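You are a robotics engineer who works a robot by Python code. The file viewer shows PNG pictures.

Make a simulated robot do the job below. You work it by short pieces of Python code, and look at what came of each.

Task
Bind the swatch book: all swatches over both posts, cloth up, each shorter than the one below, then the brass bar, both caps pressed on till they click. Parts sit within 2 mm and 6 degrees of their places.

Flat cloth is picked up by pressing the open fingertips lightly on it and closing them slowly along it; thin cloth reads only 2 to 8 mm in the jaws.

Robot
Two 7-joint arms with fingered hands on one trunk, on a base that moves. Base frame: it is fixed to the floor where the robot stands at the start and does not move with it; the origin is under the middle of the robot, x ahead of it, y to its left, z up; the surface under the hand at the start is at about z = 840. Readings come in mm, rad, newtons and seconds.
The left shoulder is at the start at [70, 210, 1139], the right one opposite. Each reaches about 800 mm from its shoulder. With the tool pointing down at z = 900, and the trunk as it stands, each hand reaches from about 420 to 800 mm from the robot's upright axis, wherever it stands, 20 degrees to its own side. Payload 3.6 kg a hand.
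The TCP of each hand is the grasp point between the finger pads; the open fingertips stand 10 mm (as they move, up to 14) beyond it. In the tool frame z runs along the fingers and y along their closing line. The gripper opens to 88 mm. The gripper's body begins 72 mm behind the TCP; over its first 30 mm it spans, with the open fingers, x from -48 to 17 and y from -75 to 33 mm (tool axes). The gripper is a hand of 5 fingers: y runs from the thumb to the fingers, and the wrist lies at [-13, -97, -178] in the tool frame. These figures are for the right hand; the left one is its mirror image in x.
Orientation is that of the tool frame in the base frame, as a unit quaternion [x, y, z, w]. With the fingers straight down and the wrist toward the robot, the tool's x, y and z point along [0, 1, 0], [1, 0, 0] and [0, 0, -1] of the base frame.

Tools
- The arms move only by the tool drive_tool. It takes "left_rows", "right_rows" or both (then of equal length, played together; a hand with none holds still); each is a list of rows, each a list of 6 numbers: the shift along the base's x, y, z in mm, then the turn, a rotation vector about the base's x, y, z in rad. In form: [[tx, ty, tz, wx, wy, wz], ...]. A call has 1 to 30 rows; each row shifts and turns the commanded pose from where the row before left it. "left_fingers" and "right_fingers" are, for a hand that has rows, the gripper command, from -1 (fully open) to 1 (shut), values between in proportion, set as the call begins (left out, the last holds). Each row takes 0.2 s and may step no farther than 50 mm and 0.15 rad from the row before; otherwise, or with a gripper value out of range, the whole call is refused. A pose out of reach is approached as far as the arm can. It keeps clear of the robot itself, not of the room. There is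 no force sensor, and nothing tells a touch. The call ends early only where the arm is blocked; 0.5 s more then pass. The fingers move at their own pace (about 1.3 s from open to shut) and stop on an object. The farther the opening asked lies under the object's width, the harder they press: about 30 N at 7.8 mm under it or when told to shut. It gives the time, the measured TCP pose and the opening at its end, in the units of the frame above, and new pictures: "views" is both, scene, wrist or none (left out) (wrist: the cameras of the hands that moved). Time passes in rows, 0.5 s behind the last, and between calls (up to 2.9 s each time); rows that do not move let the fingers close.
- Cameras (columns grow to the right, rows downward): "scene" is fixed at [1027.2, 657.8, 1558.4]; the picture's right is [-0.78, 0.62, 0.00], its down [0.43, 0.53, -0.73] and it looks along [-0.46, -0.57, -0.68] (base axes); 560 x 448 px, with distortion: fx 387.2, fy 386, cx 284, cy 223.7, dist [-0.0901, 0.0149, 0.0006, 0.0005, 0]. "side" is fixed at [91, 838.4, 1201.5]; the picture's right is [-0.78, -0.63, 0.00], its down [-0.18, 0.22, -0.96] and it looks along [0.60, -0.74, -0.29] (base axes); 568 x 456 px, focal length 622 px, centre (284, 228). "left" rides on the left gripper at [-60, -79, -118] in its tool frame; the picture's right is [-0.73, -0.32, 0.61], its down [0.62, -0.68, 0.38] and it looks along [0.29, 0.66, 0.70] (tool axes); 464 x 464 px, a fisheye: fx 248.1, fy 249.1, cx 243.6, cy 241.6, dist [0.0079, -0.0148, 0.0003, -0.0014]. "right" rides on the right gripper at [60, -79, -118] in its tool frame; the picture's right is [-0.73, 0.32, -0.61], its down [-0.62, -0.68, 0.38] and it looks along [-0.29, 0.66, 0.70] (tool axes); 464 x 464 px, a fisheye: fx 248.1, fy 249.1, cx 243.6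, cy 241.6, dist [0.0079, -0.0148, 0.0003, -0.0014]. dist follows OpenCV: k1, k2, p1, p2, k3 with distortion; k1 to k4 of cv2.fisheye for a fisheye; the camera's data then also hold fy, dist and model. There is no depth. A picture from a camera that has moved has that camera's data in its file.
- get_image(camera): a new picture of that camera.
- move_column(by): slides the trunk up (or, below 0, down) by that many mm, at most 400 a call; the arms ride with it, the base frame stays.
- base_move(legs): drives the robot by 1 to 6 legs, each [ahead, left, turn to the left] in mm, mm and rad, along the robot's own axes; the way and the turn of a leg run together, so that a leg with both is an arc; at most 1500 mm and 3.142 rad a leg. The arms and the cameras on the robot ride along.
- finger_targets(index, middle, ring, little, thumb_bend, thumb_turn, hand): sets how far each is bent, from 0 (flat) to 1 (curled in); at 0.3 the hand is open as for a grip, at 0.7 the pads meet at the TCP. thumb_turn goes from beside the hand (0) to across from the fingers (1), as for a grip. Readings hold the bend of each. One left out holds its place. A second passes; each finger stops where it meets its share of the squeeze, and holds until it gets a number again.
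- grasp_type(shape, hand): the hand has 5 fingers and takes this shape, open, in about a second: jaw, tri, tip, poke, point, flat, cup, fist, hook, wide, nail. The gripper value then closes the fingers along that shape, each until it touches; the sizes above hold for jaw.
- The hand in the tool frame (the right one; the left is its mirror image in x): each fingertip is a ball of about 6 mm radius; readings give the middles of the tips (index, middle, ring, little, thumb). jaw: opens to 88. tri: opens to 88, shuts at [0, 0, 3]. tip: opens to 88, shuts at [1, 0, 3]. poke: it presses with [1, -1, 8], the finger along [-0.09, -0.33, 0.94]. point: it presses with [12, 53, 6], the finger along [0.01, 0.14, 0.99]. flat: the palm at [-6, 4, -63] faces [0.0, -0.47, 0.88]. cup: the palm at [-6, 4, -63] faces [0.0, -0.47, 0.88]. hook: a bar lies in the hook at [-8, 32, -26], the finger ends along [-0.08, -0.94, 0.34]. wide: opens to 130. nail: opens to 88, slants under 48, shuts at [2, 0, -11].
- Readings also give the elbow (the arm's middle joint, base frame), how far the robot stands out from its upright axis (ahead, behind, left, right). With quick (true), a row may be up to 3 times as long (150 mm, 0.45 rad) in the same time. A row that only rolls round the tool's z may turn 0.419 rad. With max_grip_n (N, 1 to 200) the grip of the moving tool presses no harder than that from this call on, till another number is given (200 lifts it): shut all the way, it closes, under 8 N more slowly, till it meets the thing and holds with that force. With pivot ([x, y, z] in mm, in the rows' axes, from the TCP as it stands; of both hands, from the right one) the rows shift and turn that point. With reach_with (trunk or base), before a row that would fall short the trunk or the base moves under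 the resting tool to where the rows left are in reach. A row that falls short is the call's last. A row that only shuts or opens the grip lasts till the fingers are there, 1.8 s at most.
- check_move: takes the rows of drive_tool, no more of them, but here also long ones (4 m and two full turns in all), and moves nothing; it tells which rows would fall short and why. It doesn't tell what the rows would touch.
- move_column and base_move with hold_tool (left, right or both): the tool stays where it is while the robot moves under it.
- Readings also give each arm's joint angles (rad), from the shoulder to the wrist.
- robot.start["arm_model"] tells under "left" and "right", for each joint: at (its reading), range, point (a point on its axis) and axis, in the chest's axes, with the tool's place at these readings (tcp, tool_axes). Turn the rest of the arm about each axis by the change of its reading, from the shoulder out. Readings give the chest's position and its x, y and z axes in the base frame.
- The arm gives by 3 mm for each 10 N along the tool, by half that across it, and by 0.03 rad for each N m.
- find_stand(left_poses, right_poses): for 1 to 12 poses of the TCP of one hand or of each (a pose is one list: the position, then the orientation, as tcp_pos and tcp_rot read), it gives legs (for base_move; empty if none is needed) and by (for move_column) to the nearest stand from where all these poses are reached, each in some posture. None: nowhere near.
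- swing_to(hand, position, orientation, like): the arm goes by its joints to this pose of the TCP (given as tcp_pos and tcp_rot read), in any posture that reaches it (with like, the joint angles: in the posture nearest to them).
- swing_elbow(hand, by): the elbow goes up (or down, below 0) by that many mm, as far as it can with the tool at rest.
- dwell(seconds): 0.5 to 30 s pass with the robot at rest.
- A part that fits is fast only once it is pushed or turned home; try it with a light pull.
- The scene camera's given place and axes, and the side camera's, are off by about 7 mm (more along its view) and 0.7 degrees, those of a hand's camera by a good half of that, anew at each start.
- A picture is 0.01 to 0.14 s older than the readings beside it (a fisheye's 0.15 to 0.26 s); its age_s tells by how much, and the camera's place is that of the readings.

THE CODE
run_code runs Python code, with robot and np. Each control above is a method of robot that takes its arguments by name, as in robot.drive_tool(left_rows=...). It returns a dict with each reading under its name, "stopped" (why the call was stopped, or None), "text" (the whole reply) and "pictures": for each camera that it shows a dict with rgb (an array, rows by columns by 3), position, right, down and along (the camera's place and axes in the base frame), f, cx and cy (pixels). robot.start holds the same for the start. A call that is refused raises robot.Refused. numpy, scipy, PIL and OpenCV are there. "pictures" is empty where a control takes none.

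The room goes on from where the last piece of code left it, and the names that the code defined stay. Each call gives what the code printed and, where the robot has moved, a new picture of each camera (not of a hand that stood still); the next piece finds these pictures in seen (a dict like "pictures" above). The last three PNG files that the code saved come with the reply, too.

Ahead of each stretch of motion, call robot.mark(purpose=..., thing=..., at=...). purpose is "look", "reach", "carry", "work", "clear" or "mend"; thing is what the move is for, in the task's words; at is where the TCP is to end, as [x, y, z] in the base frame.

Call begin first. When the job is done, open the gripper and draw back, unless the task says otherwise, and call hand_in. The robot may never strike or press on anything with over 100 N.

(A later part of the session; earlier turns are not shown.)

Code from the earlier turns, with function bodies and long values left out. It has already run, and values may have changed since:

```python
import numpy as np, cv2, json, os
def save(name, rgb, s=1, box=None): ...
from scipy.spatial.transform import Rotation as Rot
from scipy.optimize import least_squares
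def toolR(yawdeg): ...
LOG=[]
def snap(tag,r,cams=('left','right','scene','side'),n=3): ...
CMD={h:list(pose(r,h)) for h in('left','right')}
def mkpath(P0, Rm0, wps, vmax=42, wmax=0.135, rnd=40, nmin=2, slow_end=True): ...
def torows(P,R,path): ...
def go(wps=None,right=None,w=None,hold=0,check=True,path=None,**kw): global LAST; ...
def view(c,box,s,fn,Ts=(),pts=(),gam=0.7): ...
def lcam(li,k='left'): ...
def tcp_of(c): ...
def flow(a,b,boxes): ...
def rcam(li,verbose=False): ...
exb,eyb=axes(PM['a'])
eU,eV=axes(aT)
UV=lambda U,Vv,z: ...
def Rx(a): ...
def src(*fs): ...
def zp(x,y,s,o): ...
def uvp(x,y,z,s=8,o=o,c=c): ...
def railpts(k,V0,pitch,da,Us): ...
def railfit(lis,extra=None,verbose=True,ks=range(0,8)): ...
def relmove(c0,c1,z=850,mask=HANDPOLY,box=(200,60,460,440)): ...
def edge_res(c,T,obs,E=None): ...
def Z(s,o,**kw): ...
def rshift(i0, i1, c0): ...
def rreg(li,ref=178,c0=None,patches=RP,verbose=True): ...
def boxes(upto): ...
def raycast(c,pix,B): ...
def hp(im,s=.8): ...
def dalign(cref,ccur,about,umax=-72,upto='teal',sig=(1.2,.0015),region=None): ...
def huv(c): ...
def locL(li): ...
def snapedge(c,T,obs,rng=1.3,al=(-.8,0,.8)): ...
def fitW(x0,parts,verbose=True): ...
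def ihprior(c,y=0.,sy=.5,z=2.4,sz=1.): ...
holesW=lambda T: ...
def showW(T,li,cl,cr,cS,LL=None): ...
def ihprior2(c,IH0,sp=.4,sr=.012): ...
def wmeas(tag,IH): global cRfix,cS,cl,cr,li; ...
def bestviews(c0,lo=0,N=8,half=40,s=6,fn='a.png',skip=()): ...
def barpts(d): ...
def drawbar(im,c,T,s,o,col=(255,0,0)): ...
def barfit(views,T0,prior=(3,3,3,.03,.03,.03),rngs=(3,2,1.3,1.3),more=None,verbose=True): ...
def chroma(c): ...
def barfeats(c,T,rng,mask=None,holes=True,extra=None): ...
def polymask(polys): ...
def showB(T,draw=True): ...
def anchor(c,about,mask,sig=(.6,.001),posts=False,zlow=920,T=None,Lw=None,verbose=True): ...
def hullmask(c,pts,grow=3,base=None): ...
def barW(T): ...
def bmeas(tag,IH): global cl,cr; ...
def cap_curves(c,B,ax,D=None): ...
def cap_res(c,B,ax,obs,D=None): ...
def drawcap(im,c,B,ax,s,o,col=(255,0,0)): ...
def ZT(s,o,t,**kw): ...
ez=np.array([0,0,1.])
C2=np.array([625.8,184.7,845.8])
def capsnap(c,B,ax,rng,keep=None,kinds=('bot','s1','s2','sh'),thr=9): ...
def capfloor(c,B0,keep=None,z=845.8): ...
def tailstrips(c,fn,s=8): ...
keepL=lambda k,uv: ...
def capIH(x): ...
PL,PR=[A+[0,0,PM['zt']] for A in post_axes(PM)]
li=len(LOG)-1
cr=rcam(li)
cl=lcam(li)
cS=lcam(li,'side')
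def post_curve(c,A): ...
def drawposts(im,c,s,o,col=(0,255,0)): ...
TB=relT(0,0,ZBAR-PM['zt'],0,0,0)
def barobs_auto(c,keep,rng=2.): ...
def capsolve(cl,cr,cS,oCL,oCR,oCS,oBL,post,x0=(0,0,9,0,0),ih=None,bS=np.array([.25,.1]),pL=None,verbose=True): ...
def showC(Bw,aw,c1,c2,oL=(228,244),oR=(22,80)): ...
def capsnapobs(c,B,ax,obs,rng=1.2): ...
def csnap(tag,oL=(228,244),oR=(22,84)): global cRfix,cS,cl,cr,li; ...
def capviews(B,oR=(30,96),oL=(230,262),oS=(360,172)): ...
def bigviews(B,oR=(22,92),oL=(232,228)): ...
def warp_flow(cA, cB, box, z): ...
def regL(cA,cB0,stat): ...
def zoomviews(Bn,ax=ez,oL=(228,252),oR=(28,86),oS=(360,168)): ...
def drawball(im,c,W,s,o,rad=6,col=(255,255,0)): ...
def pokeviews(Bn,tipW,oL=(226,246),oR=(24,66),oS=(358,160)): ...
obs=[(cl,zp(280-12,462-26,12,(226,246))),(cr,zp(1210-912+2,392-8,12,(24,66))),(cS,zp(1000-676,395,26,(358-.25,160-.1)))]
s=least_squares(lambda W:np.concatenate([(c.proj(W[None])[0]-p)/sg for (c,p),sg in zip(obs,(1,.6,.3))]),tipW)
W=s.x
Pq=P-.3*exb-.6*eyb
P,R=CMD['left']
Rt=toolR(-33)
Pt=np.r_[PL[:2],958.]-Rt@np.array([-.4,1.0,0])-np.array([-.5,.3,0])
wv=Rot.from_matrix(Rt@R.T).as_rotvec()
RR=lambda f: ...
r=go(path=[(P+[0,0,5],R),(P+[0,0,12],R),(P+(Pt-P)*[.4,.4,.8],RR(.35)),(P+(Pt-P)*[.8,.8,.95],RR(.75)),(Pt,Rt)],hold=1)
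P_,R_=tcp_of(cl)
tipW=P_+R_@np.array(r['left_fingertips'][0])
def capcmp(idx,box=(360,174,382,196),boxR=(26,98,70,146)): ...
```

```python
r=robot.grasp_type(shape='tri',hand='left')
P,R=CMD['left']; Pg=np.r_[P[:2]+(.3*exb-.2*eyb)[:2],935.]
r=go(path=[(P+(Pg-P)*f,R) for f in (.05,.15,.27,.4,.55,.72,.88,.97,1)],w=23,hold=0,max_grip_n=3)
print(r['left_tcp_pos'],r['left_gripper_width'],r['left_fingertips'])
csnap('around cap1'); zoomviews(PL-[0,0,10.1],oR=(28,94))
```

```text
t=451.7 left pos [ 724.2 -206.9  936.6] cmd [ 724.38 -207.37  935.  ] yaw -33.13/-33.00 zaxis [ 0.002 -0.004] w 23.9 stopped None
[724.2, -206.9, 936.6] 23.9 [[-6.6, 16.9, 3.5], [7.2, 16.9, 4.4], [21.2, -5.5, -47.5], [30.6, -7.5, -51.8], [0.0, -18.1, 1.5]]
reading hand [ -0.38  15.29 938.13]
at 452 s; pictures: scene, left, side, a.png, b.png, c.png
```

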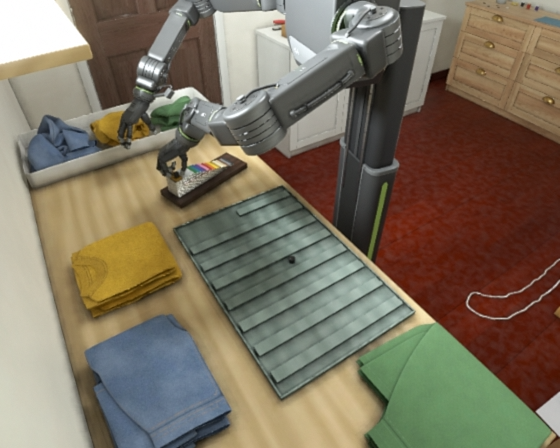

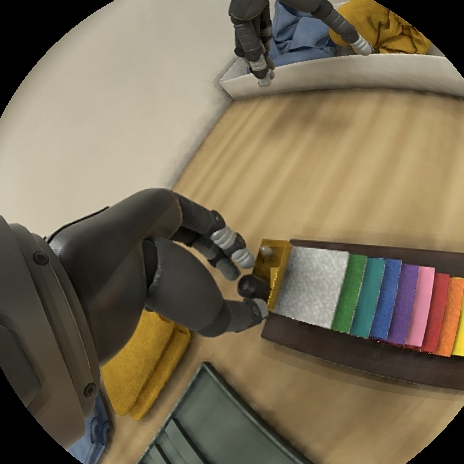

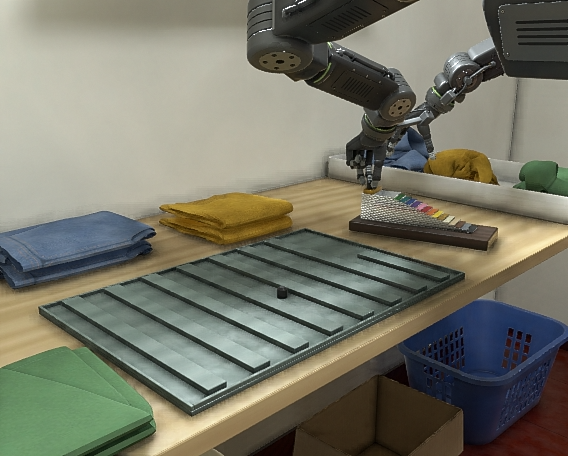

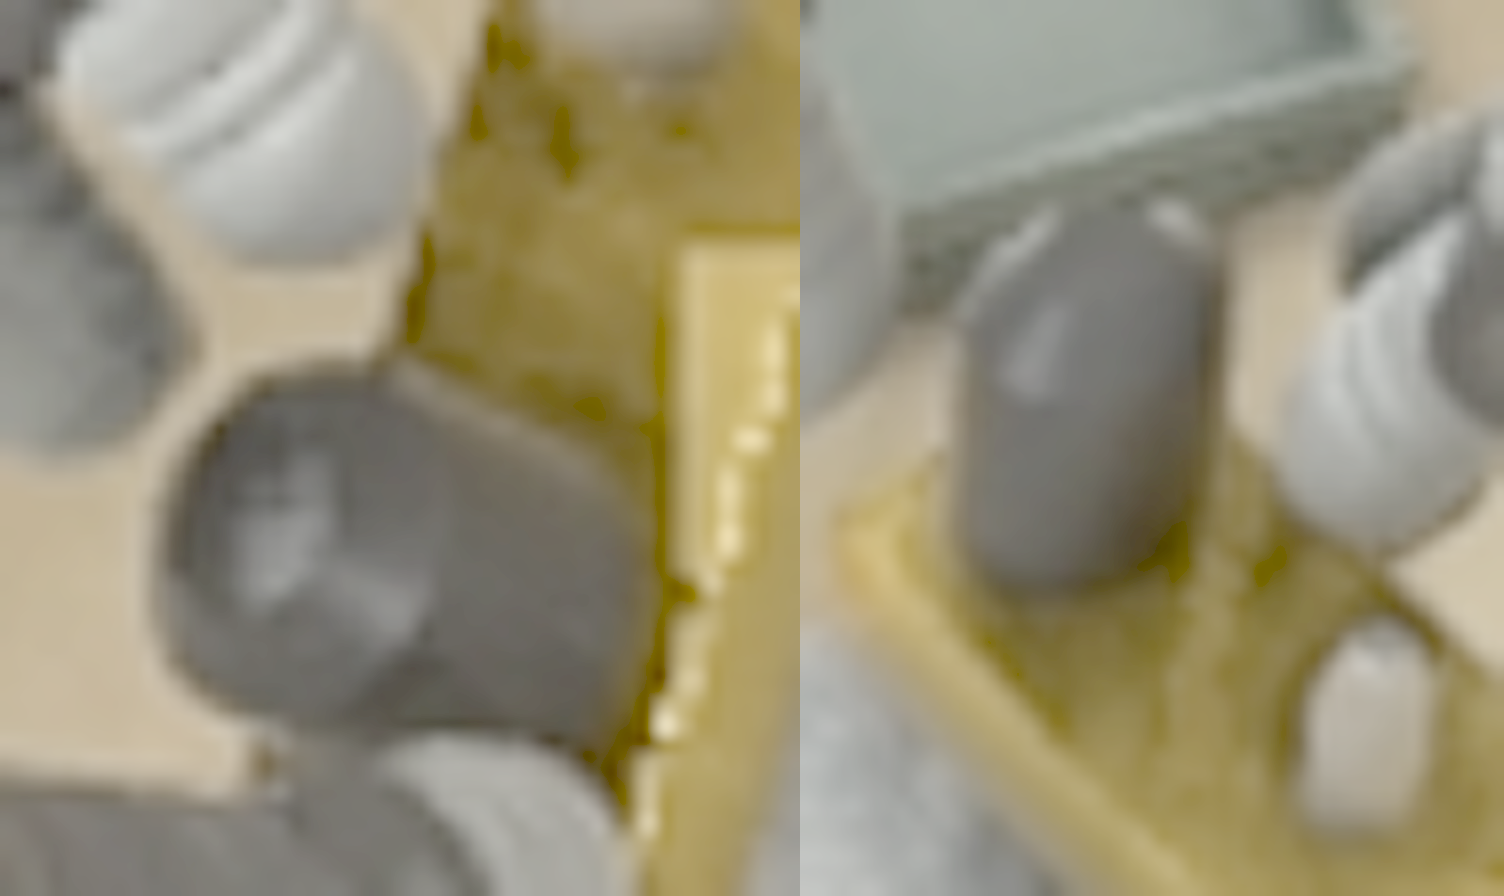

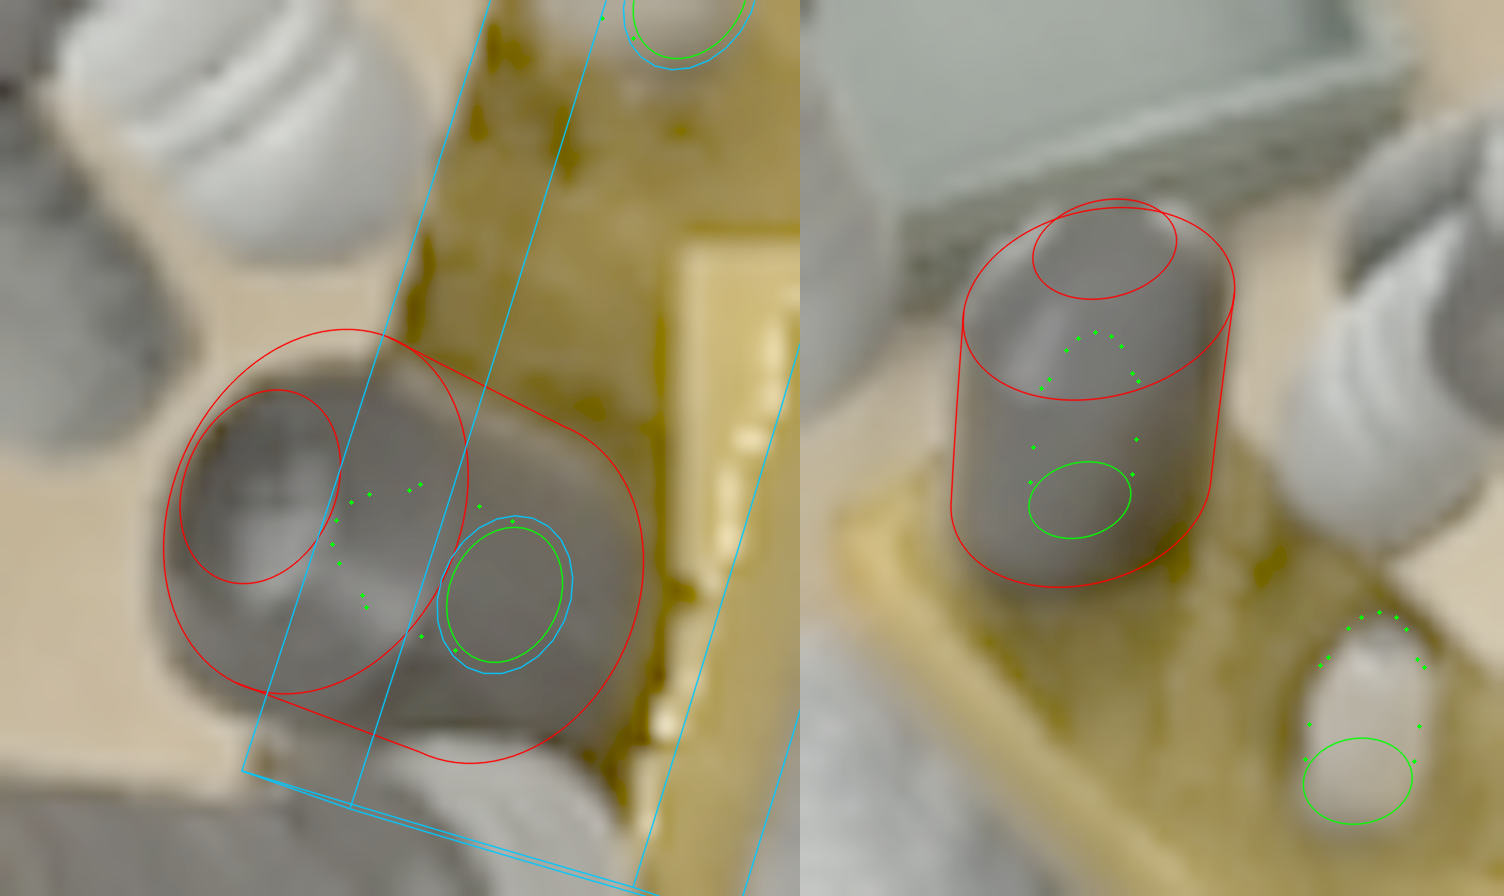

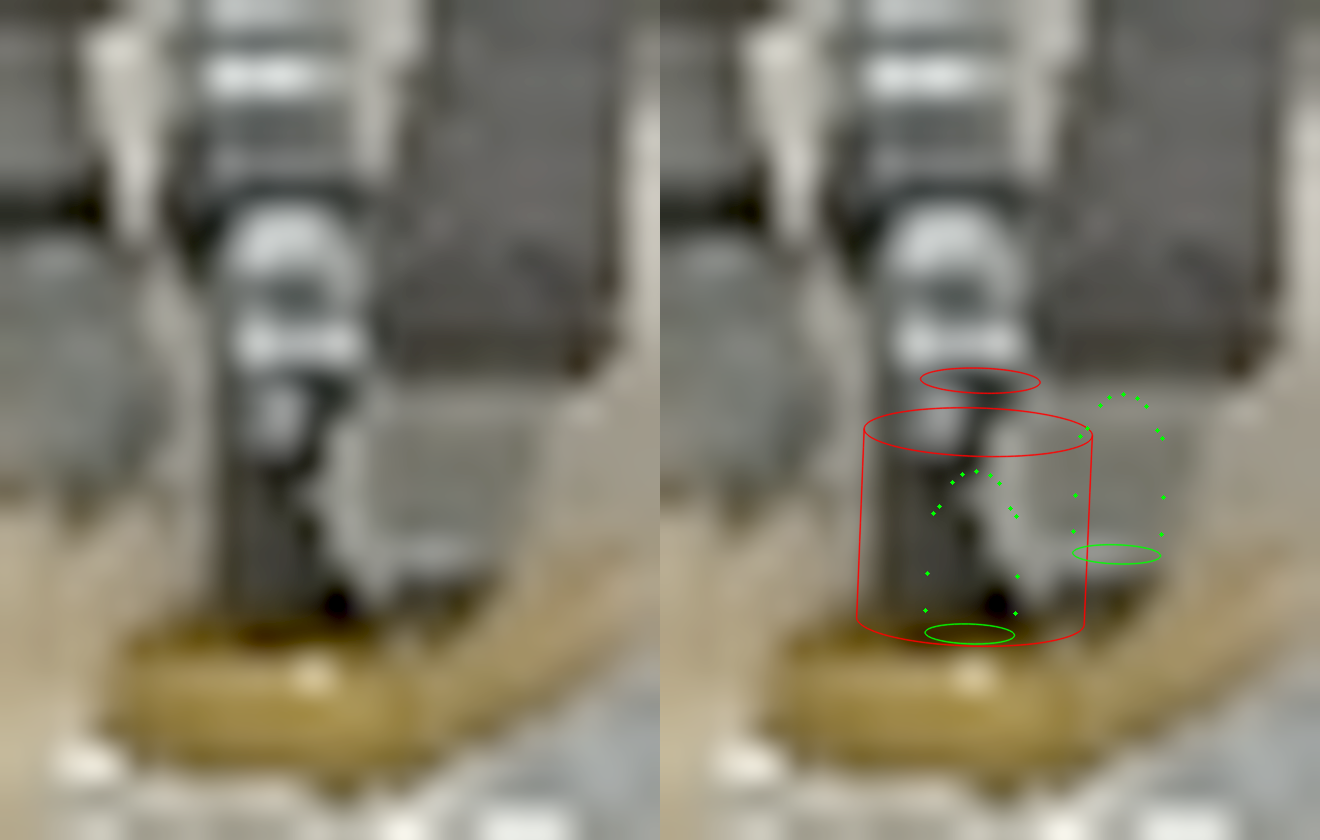

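```python
P,R=CMD['left']
robot.mark(purpose='work',thing='first cap, light pull to check the click',at=[float(v) for v in (P+[0,0,2.5]).round(1)])
r=go(path=[(P,R)],w=8,max_grip_n=3)
print(r['left_tcp_pos'],r['left_gripper_width'],r['left_fingertips'])
csnap('pinch cap1 light'); l0=li
if r['left_gripper_width']<16:
    r=go(path=[(P+[0,0,1.2],R),(P+[0,0,2.5],R)],hold=1)
    print(r['left_tcp_pos'],r['left_gripper_width'],r['left_fingertips'])
    csnap('pull cap1 light')
zoomviews(PL-[0,0,10.1],oR=(28,94)); capcmp([l0-1,l0,li])
```

```text
t=453.2 left pos [ 724.1 -206.6  936.7] cmd [ 724.38 -207.37  935.  ] yaw -33.03/-33.00 zaxis [ 0.003 -0.005] w 11.8 stopped None
[724.1, -206.6, 936.7] 11.8 [[-7.6, 10.9, 3.3], [7.3, 9.6, 3.2], [20.5, -6.6, -49.8], [31.0, -6.6, -55.0], [0.3, -12.8, 1.6]]
reading hand [ -0.46  15.62 938.28]
t=454.0 left pos [ 724.2 -207.5  938.7] cmd [ 724.38 -207.37  937.5 ] yaw -33.03/-33.00 zaxis [ 0.003 -0.005] w 11.3 stopped None
[724.2, -207.5, 938.7] 11.3 [[-7.6, 10.9, 3.3], [7.8, 9.1, 3.4], [21.3, -4.8, -50.4], [31.1, -6.1, -55.5], [-0.4, -12.7, 3.2]]
reading hand [  0.19  15.89 938.85]
at 454 s; pictures: scene, left, side, b.png, c.png, a.png
```

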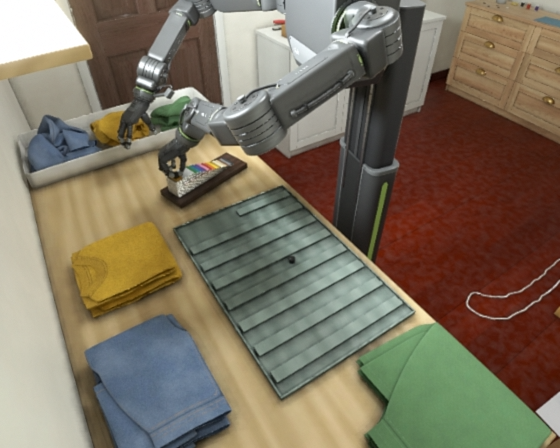

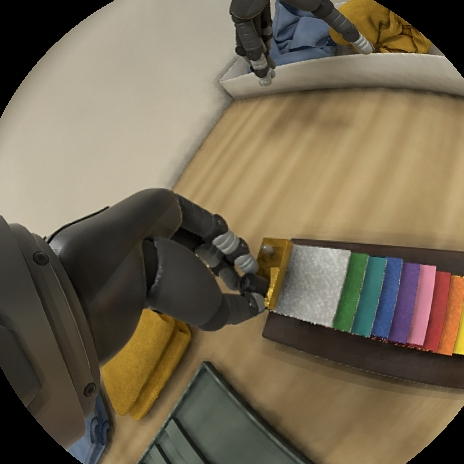

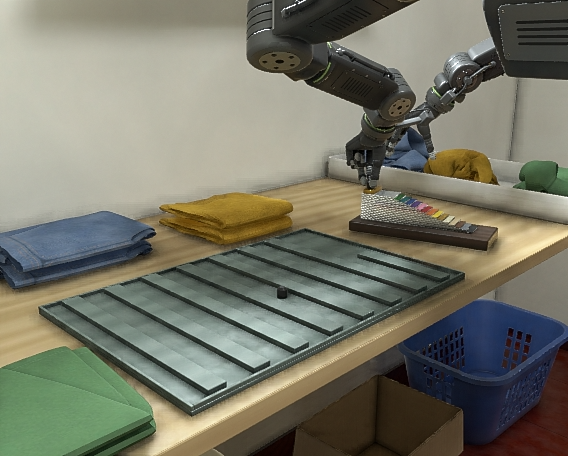

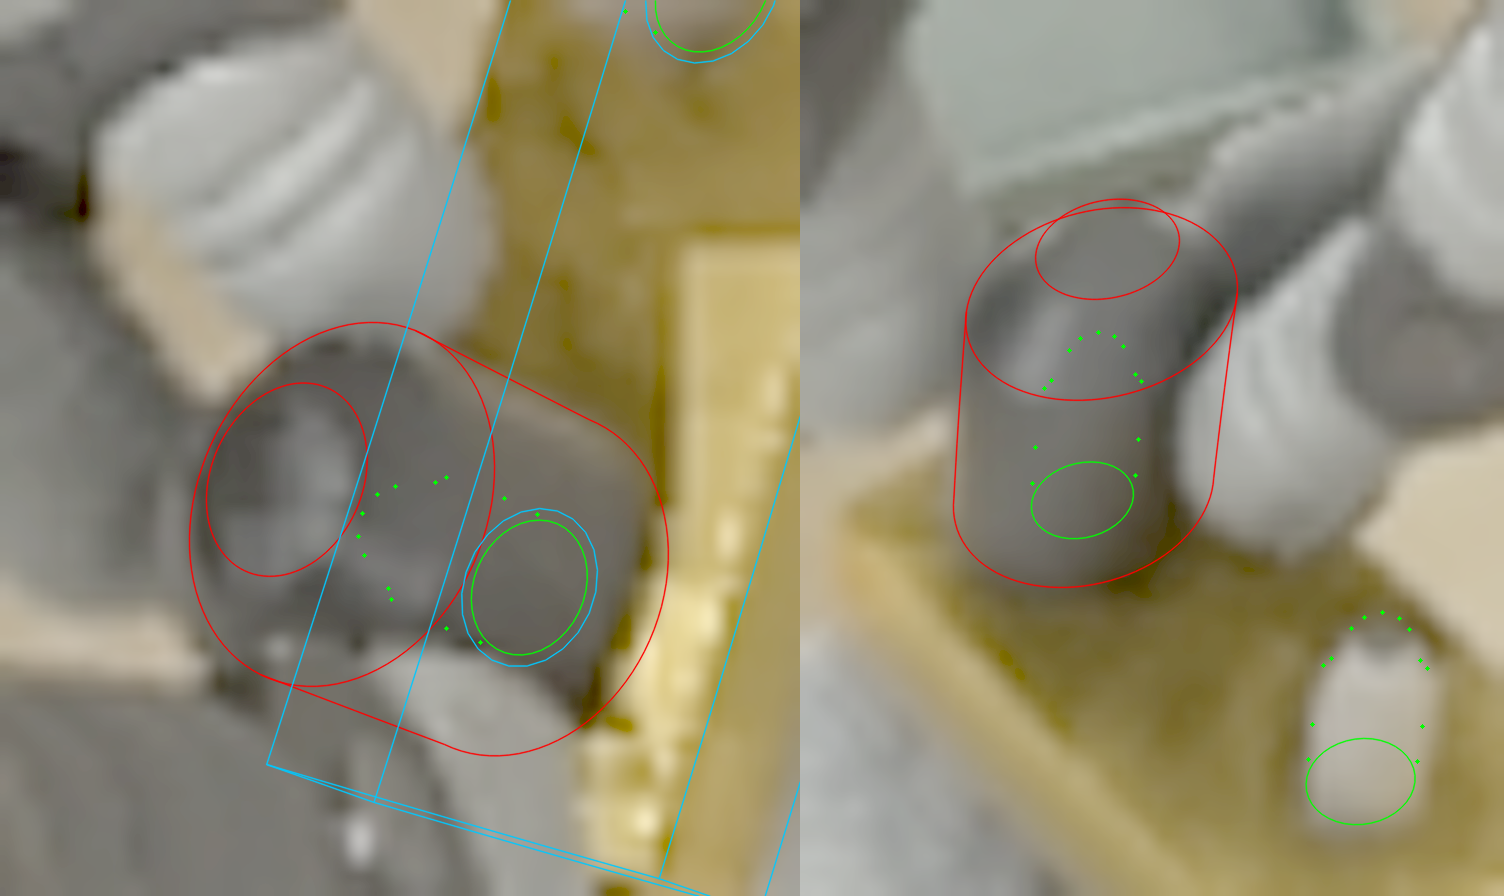

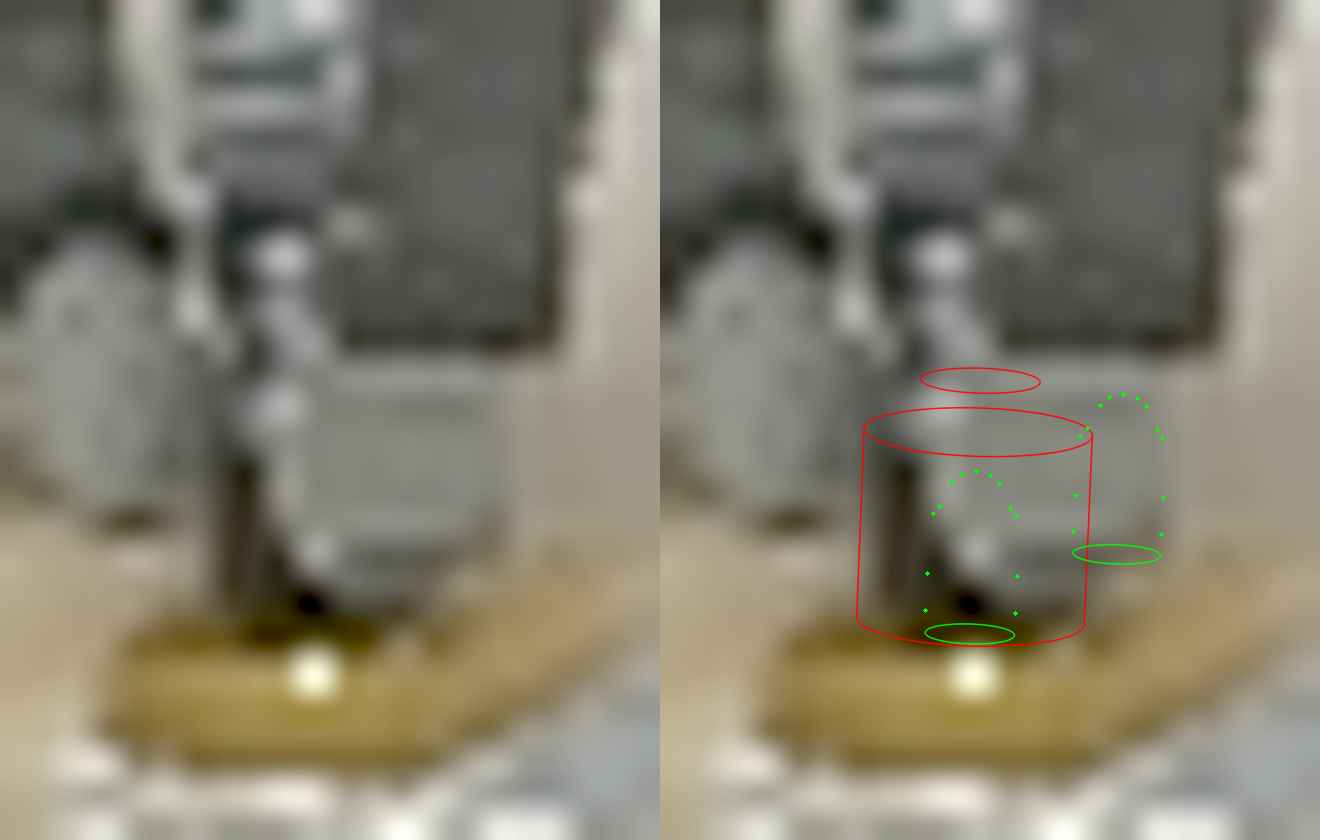

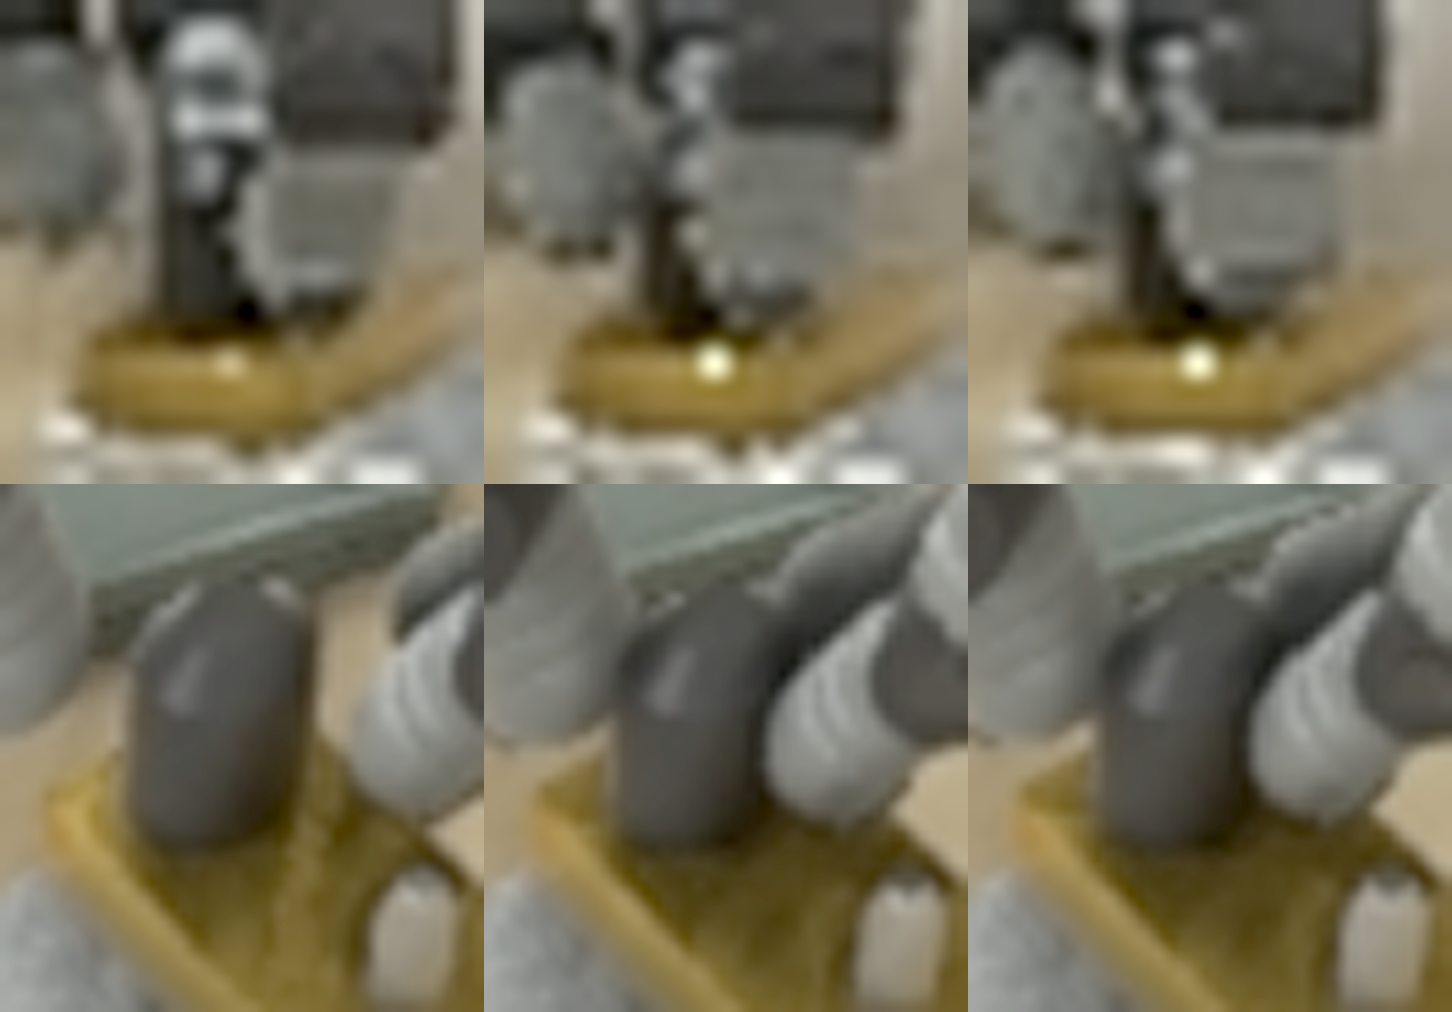

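```python
A=LOG[l0][2]; B=LOG[li][2]
print('right cam: hand patches',flow(A['right']['rgb'],B['right']['rgb'],[(14,62,40,92),(56,70,84,104),(40,30,80,60)]).round(2).tolist(),'cap',flow(A['right']['rgb'],B['right']['rgb'],[(37,108,50,134)]).round(2).tolist(),'bar',flow(A['right']['rgb'],B['right']['rgb'],[(52,140,86,170),(72,165,112,215)]).round(2).tolist())
print('side: hand',flow(A['side']['rgb'],B['side']['rgb'],[(350,125,395,165),(370,85,425,130)]).round(2).tolist())
print('left: scene',flow(A['left']['rgb'],B['left']['rgb'],[(255,236,296,262),(335,245,420,275),(190,355,230,385)]).round(2).tolist())
ims=[]
for i in (206,210,211,214,217,li):
    ims.append(view(lcam(i,'side'),(345,180,500,252),5,None,gam=.8))
save('a.png',np.concatenate([np.concatenate(ims[k:k+2],1) for k in (0,2,4)],0)); print([(i,LOG[i][0]) for i in range(206,li+1)])
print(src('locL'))
```

```text
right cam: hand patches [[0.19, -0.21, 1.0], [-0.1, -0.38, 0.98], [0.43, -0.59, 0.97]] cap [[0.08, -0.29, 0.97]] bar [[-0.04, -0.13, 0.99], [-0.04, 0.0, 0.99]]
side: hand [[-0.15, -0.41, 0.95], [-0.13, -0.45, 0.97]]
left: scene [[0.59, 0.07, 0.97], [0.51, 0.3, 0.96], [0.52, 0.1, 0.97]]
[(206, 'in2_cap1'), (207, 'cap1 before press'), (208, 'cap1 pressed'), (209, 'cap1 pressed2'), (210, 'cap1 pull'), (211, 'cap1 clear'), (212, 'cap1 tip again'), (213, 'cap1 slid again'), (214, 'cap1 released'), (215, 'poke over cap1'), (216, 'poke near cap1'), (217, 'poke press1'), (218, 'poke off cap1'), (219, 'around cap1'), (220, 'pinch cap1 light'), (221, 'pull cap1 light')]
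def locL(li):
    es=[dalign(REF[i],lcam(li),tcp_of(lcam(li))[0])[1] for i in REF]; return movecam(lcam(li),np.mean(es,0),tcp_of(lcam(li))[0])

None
at 454 s; pictures: a.png
```

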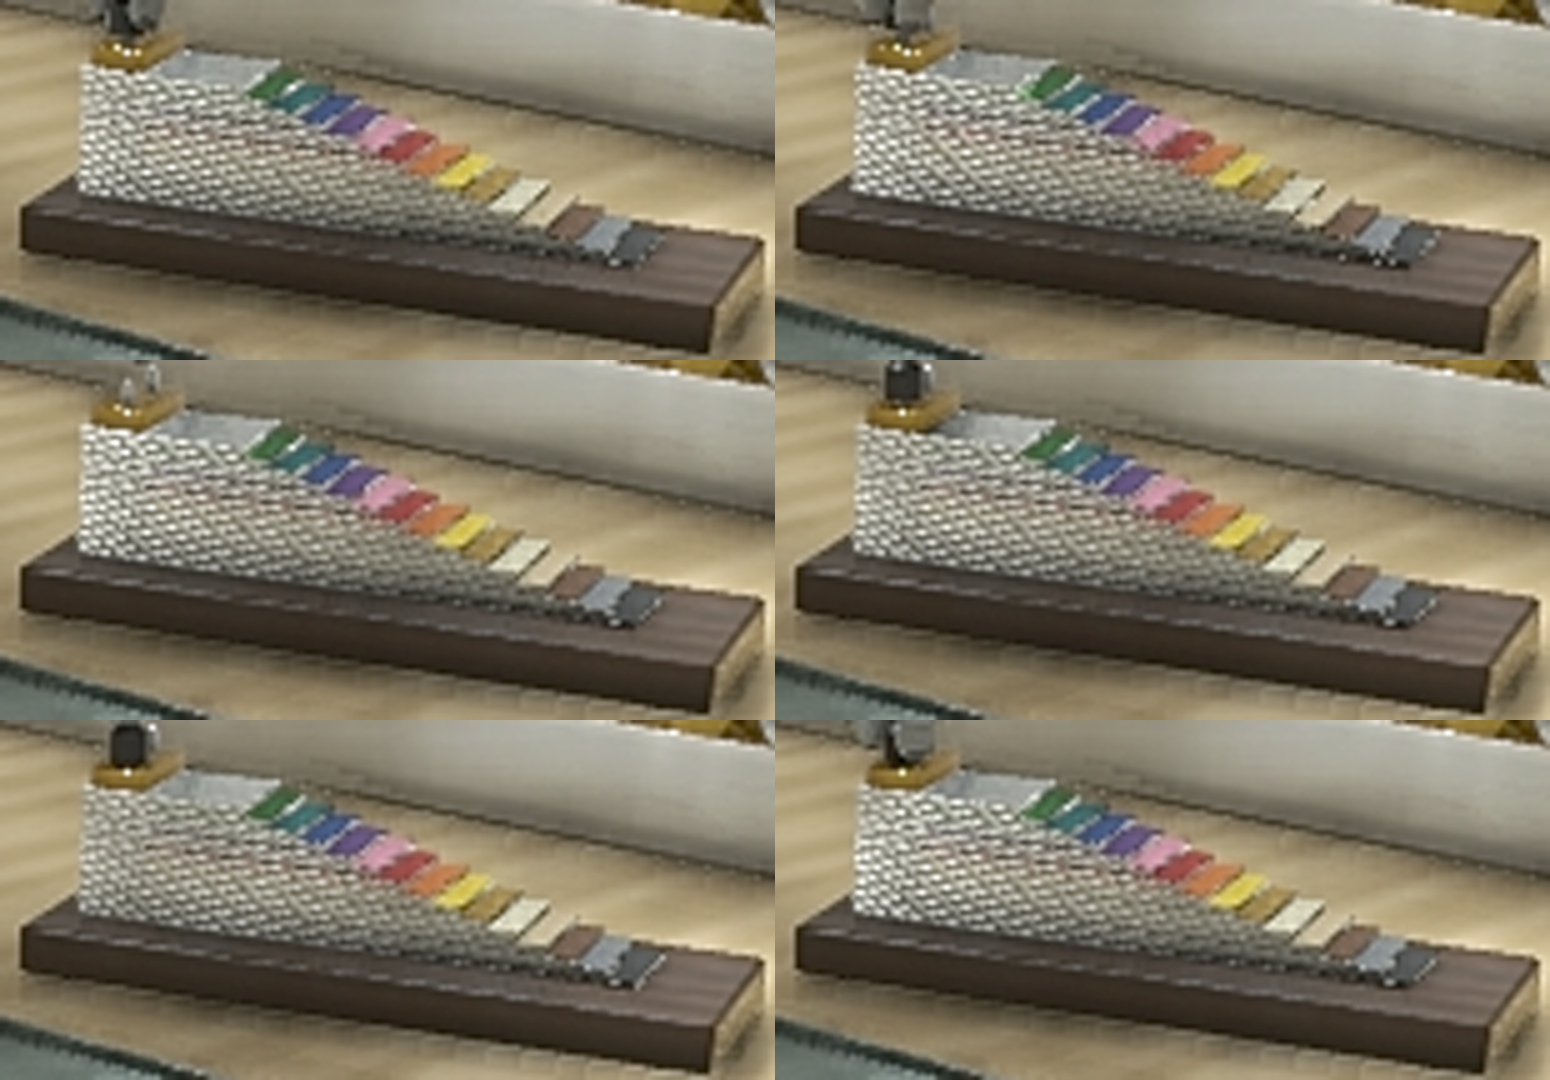

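```python
P,R=CMD['left']; print(C2, (C2-UV(0,0,0))@eU,(C2-UV(0,0,0))@eV)
for yaw in (-6,-15):
    Rg=toolR(yaw); Pg=np.r_[C2[:2],857.4]
    path=[(P+[0,0,45],R),((P+Pg)/2*[1,1,0]+[0,0,975],toolR((-33+yaw)/2)),(Pg+[0,0,40],Rg),(Pg,Rg)]
    c=robot.check_move(left_rows=torows(P,R,path)); print(yaw,c['text'][:600])
print([(i,LOG[i][0],LOG[i][1].get('left_tcp_pos'),LOG[i][1].get('robot x, y, heading')) for i in range(194,207)])
d=robot.get_image(camera='scene'); 
csn=lcam(li,'side'); v=view(csn,(262,275,302,311),20,None,gam=.7); drawcap(v,csn,C2,ez,20,(262,275)); save('a.png',v)
```

```text
[625.8 184.7 845.8] 604.3614179040853 245.94106316140778
-6 every row is in reach
left fingertips at the last pose, as now bent (base frame): [[635.0, 176.0, 856.0], [634.0, 192.0, 856.0], [622.0, 207.0, 910.0], [622.0, 217.0, 915.0], [612.0, 186.0, 856.0]]
-15 every row is in reach
left fingertips at the last pose, as now bent (base frame): [[633.0, 174.0, 856.0], [635.0, 191.0, 856.0], [625.0, 207.0, 910.0], [627.0, 217.0, 915.0], [612.0, 188.0, 856.0]]
[(194, 'at_bar', [679.2, -45.3, 856.8], [256.6, -29.9, -0.281]), (195, 'grip_bar', [679.2, -45.3, 856.7], [256.6, -29.9, -0.281]), (196, 'high_bar', [726.3, -216.5, 954.3], [256.6, -29.9, -0.281]), (197, 'in_bar', [725.4, -220.1, 943.9], [256.6, -29.9, -0.281]), (198, 'in2_bar', [726.5, -221.6, 938.2], [256.6, -29.9, -0.281]), (199, 'bot_bar', [727.1, -222.5, 925.7], [256.6, -29.9, -0.281]), (200, 'rel_bar', [725.8, -221.1, 923.7], [256.6, -29.9, -0.281]), (201, 'hover_cap1', [772.7, -56.5, 884.7], [256.6, -29.9, -0.281]), (202, 'at_cap1', [771.9, -57.9, 859.4], [256.6, -29.9, -0.281]), (203, 'grip_cap1', [771.9, -57.9, 859.6], [256.6, -29.9, -0.281]), (204, 'high_cap1', [722.4, -209.2, 956.8], [256.6, -29.9, -0.281]), (205, 'in_cap1',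 [720.0, -209.2, 947.7], [256.6, -29.9, -0.281]), (206, 'in2_cap1', [721.5, -208.8, 941.2], [256.6, -29.9, -0.281])]
at 454 s; pictures: scene, side, a.png
```

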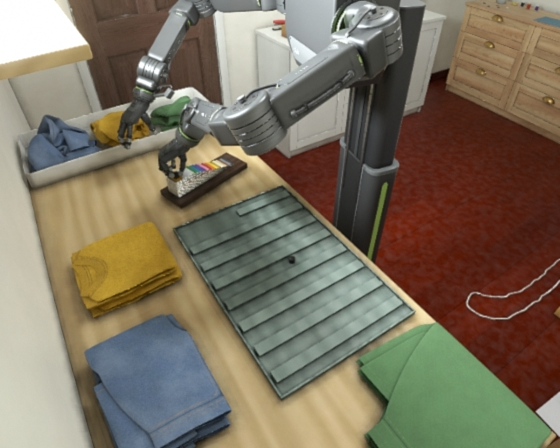

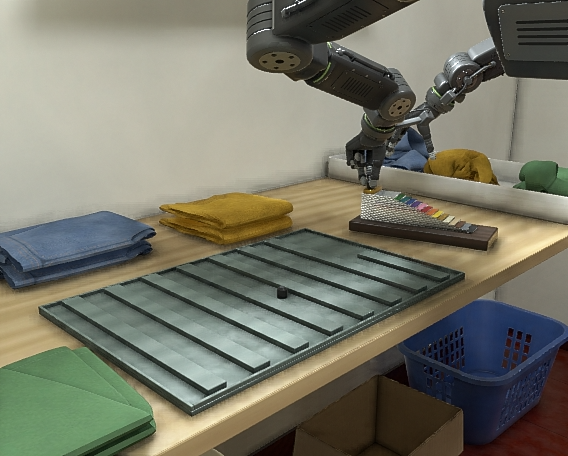

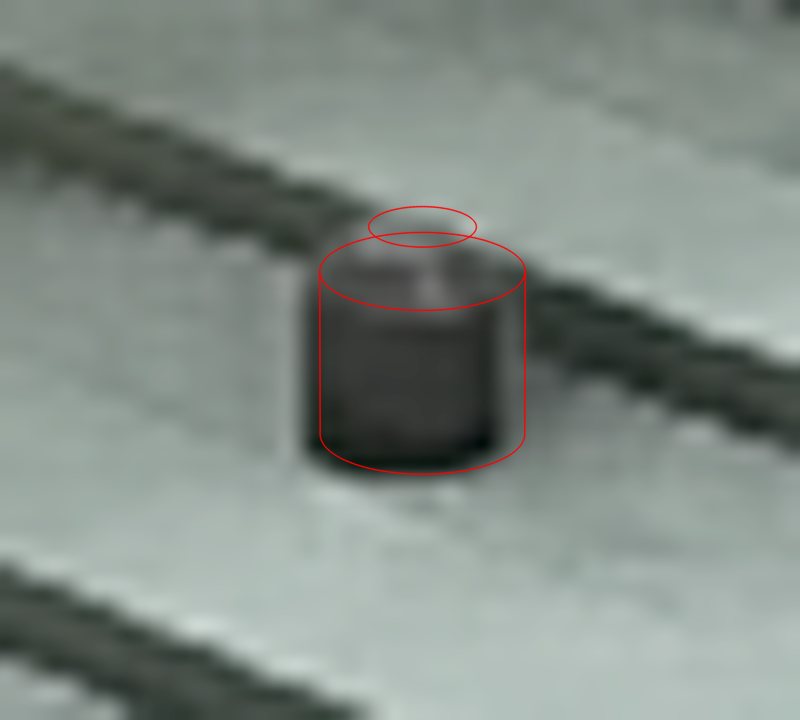

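```python
P,R=CMD['left']; C2g=C2+np.array([1.0,.8,0])
Ph=np.r_[C2g[:2],883.]
robot.mark(purpose='reach',thing='second cap',at=[float(v) for v in np.r_[C2g[:2],858].round(1)])
path=[(P-[0,0,1],R),(P-[0,0,1],R)]+mkpath(P-[0,0,1],R,[(P+[0,0,38],-33),(np.r_[P[:2]*.75+Ph[:2]*.25,972],-28),(Ph+[4,-20,28],-11),(Ph,-10)],rnd=30)
print(len(path)); print(np.round([p for p,_ in path[:6]],1))
r=go(path=path,w=25,hold=1,max_grip_n=6)
snap('hover_cap2',r,('left','right','side')); li=len(LOG)-1; cl=lcam(li); print(r['left_gripper_width'],r['left_fingertips'])
p=cl.proj((C2g+[0,0,8])[None])[0]; o=(int(p[0])-30,int(p[1])-30); v=view(cl,(*o,o[0]+60,o[1]+60),14,None,gam=.5); v2=v.copy(); drawcap(v2,cl,C2g,ez,14,o); save('a.png',np.concatenate([v,v2],1))
```

```text
15
[[ 724.4 -207.4  936.5]
 [ 724.4 -207.4  936.5]
 [ 724.4 -207.4  952.7]
 [ 718.9 -185.2  974.4]
 [ 709.1 -146.   973.3]
 [ 699.4 -106.9  970.4]]
t=458.4 left pos [626.4 187.3 883.2] cmd [626.8 185.5 883. ] yaw -10.14/-10.00 zaxis [-0.002 -0.004] w 24.9 stopped None
24.9 [[-7.8, 17.5, 3.8], [6.9, 18.6, 3.2], [21.2, -6.1, -46.9], [30.5, -7.1, -52.1], [-0.4, -19.5, 3.3]]
at 458 s; pictures: scene, left, side, a.png
```

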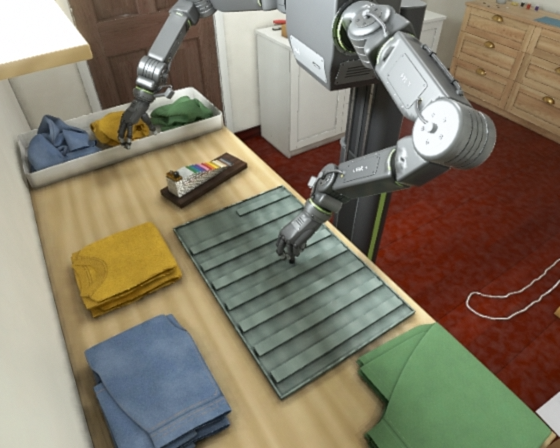

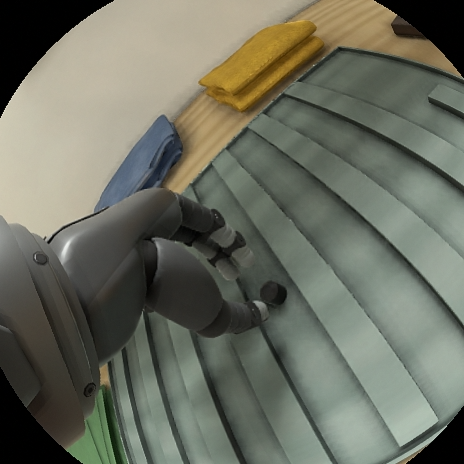

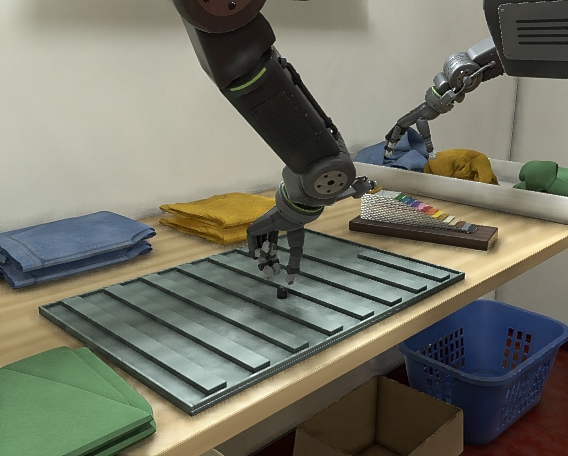

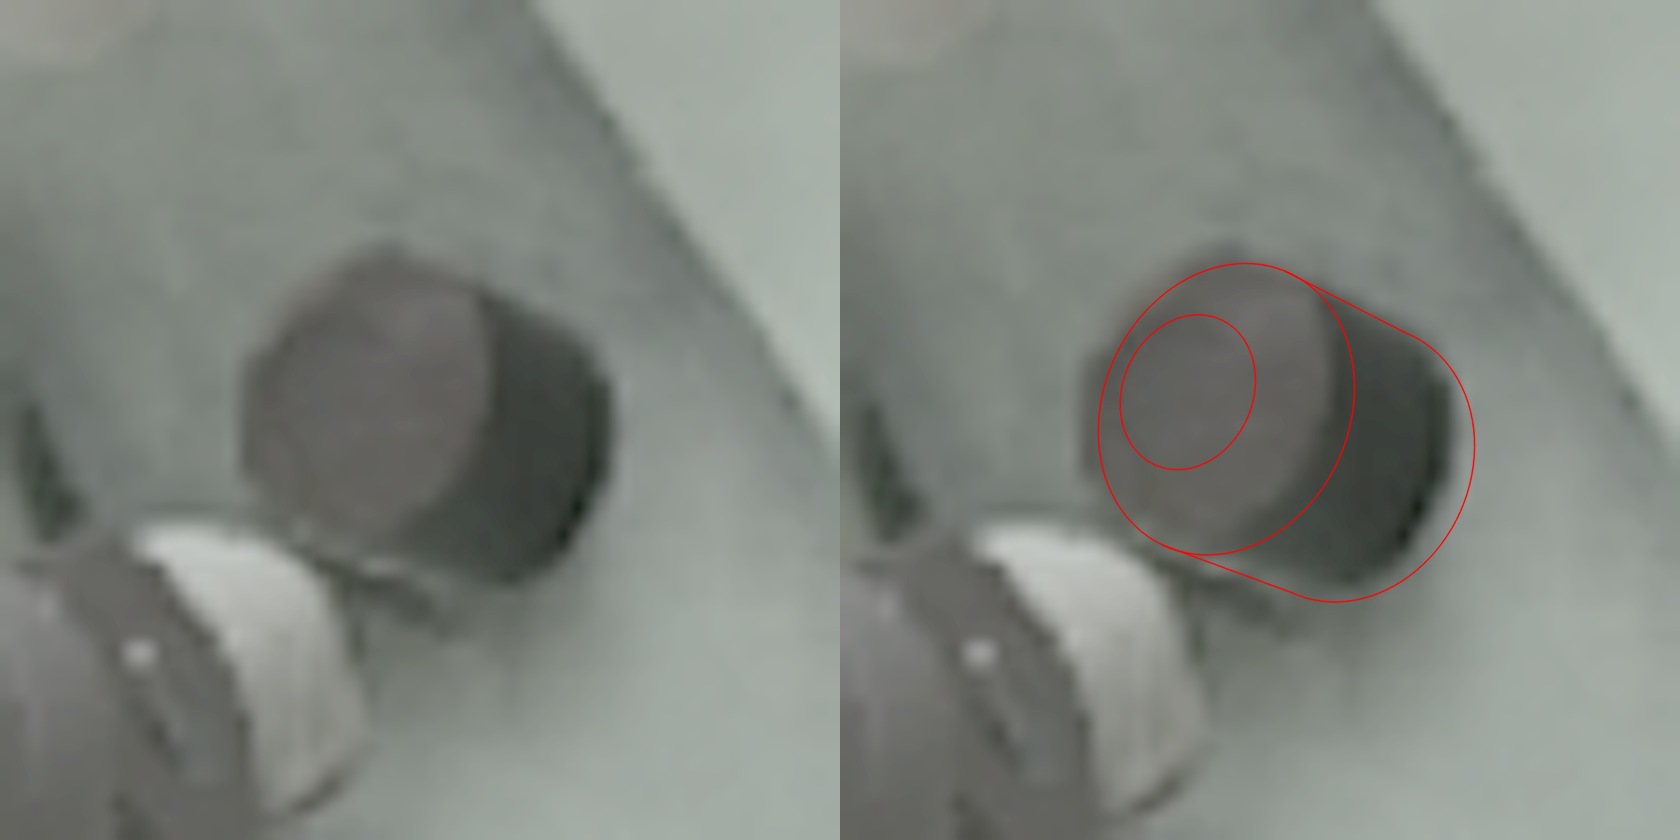

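```python
p0=cl.proj((C2g+[0,0,8])[None])[0]; B0=C2g+(cl.atz((p0+[-1.5,-1.0])[None],853.8)[0]-C2g-[0,0,8])
C2f,ob=capfloor(cl,B0); print(C2f, 'V',(C2f-UV(0,0,0))@eV)
P_,R_=tcp_of(cl); print('hand',P_,'in tool',R_.T@(C2f-P_),'track',P_-CMD['left'][0], r['left_tcp_pos'])
v2=v.copy(); drawcap(v2,cl,C2f,ez,14,o); save('a.png',v2)
cRfix=rreg(li,verbose=False); cr=rcam(li); b=view(cr,(22,92,88,170),11,None,gam=.6); b2=b.copy(); drawcap(b2,cr,PL-[0,0,10.1],ez,11,(22,92)); drawposts(b2,cr,11,(22,92)); drawbar(b2,cr,TB,11,(22,92),(0,200,255)); save('b.png',np.concatenate([b,b2],1))
cS=lcam(li,'side'); v3=view(cS,(250,250,310,305),14,None,gam=.7); drawcap(v3,cS,C2f,ez,14,(250,250))
for t_ in r['left_fingertips'][:2]+r['left_fingertips'][4:]: drawball(v3,cS,P_+R_@np.array(t_),14,(250,250))
save('c.png',v3)
```

```text
n 28 res 0.44
[628.047 185.745 846.097] V 247.20411616710444
hand [627.493 188.843 883.835] in tool [-2.776  1.099 37.751] track [0.693 3.343 0.835] [626.4, 187.3, 883.2]
at 458 s; pictures: a.png, b.png, c.png
```

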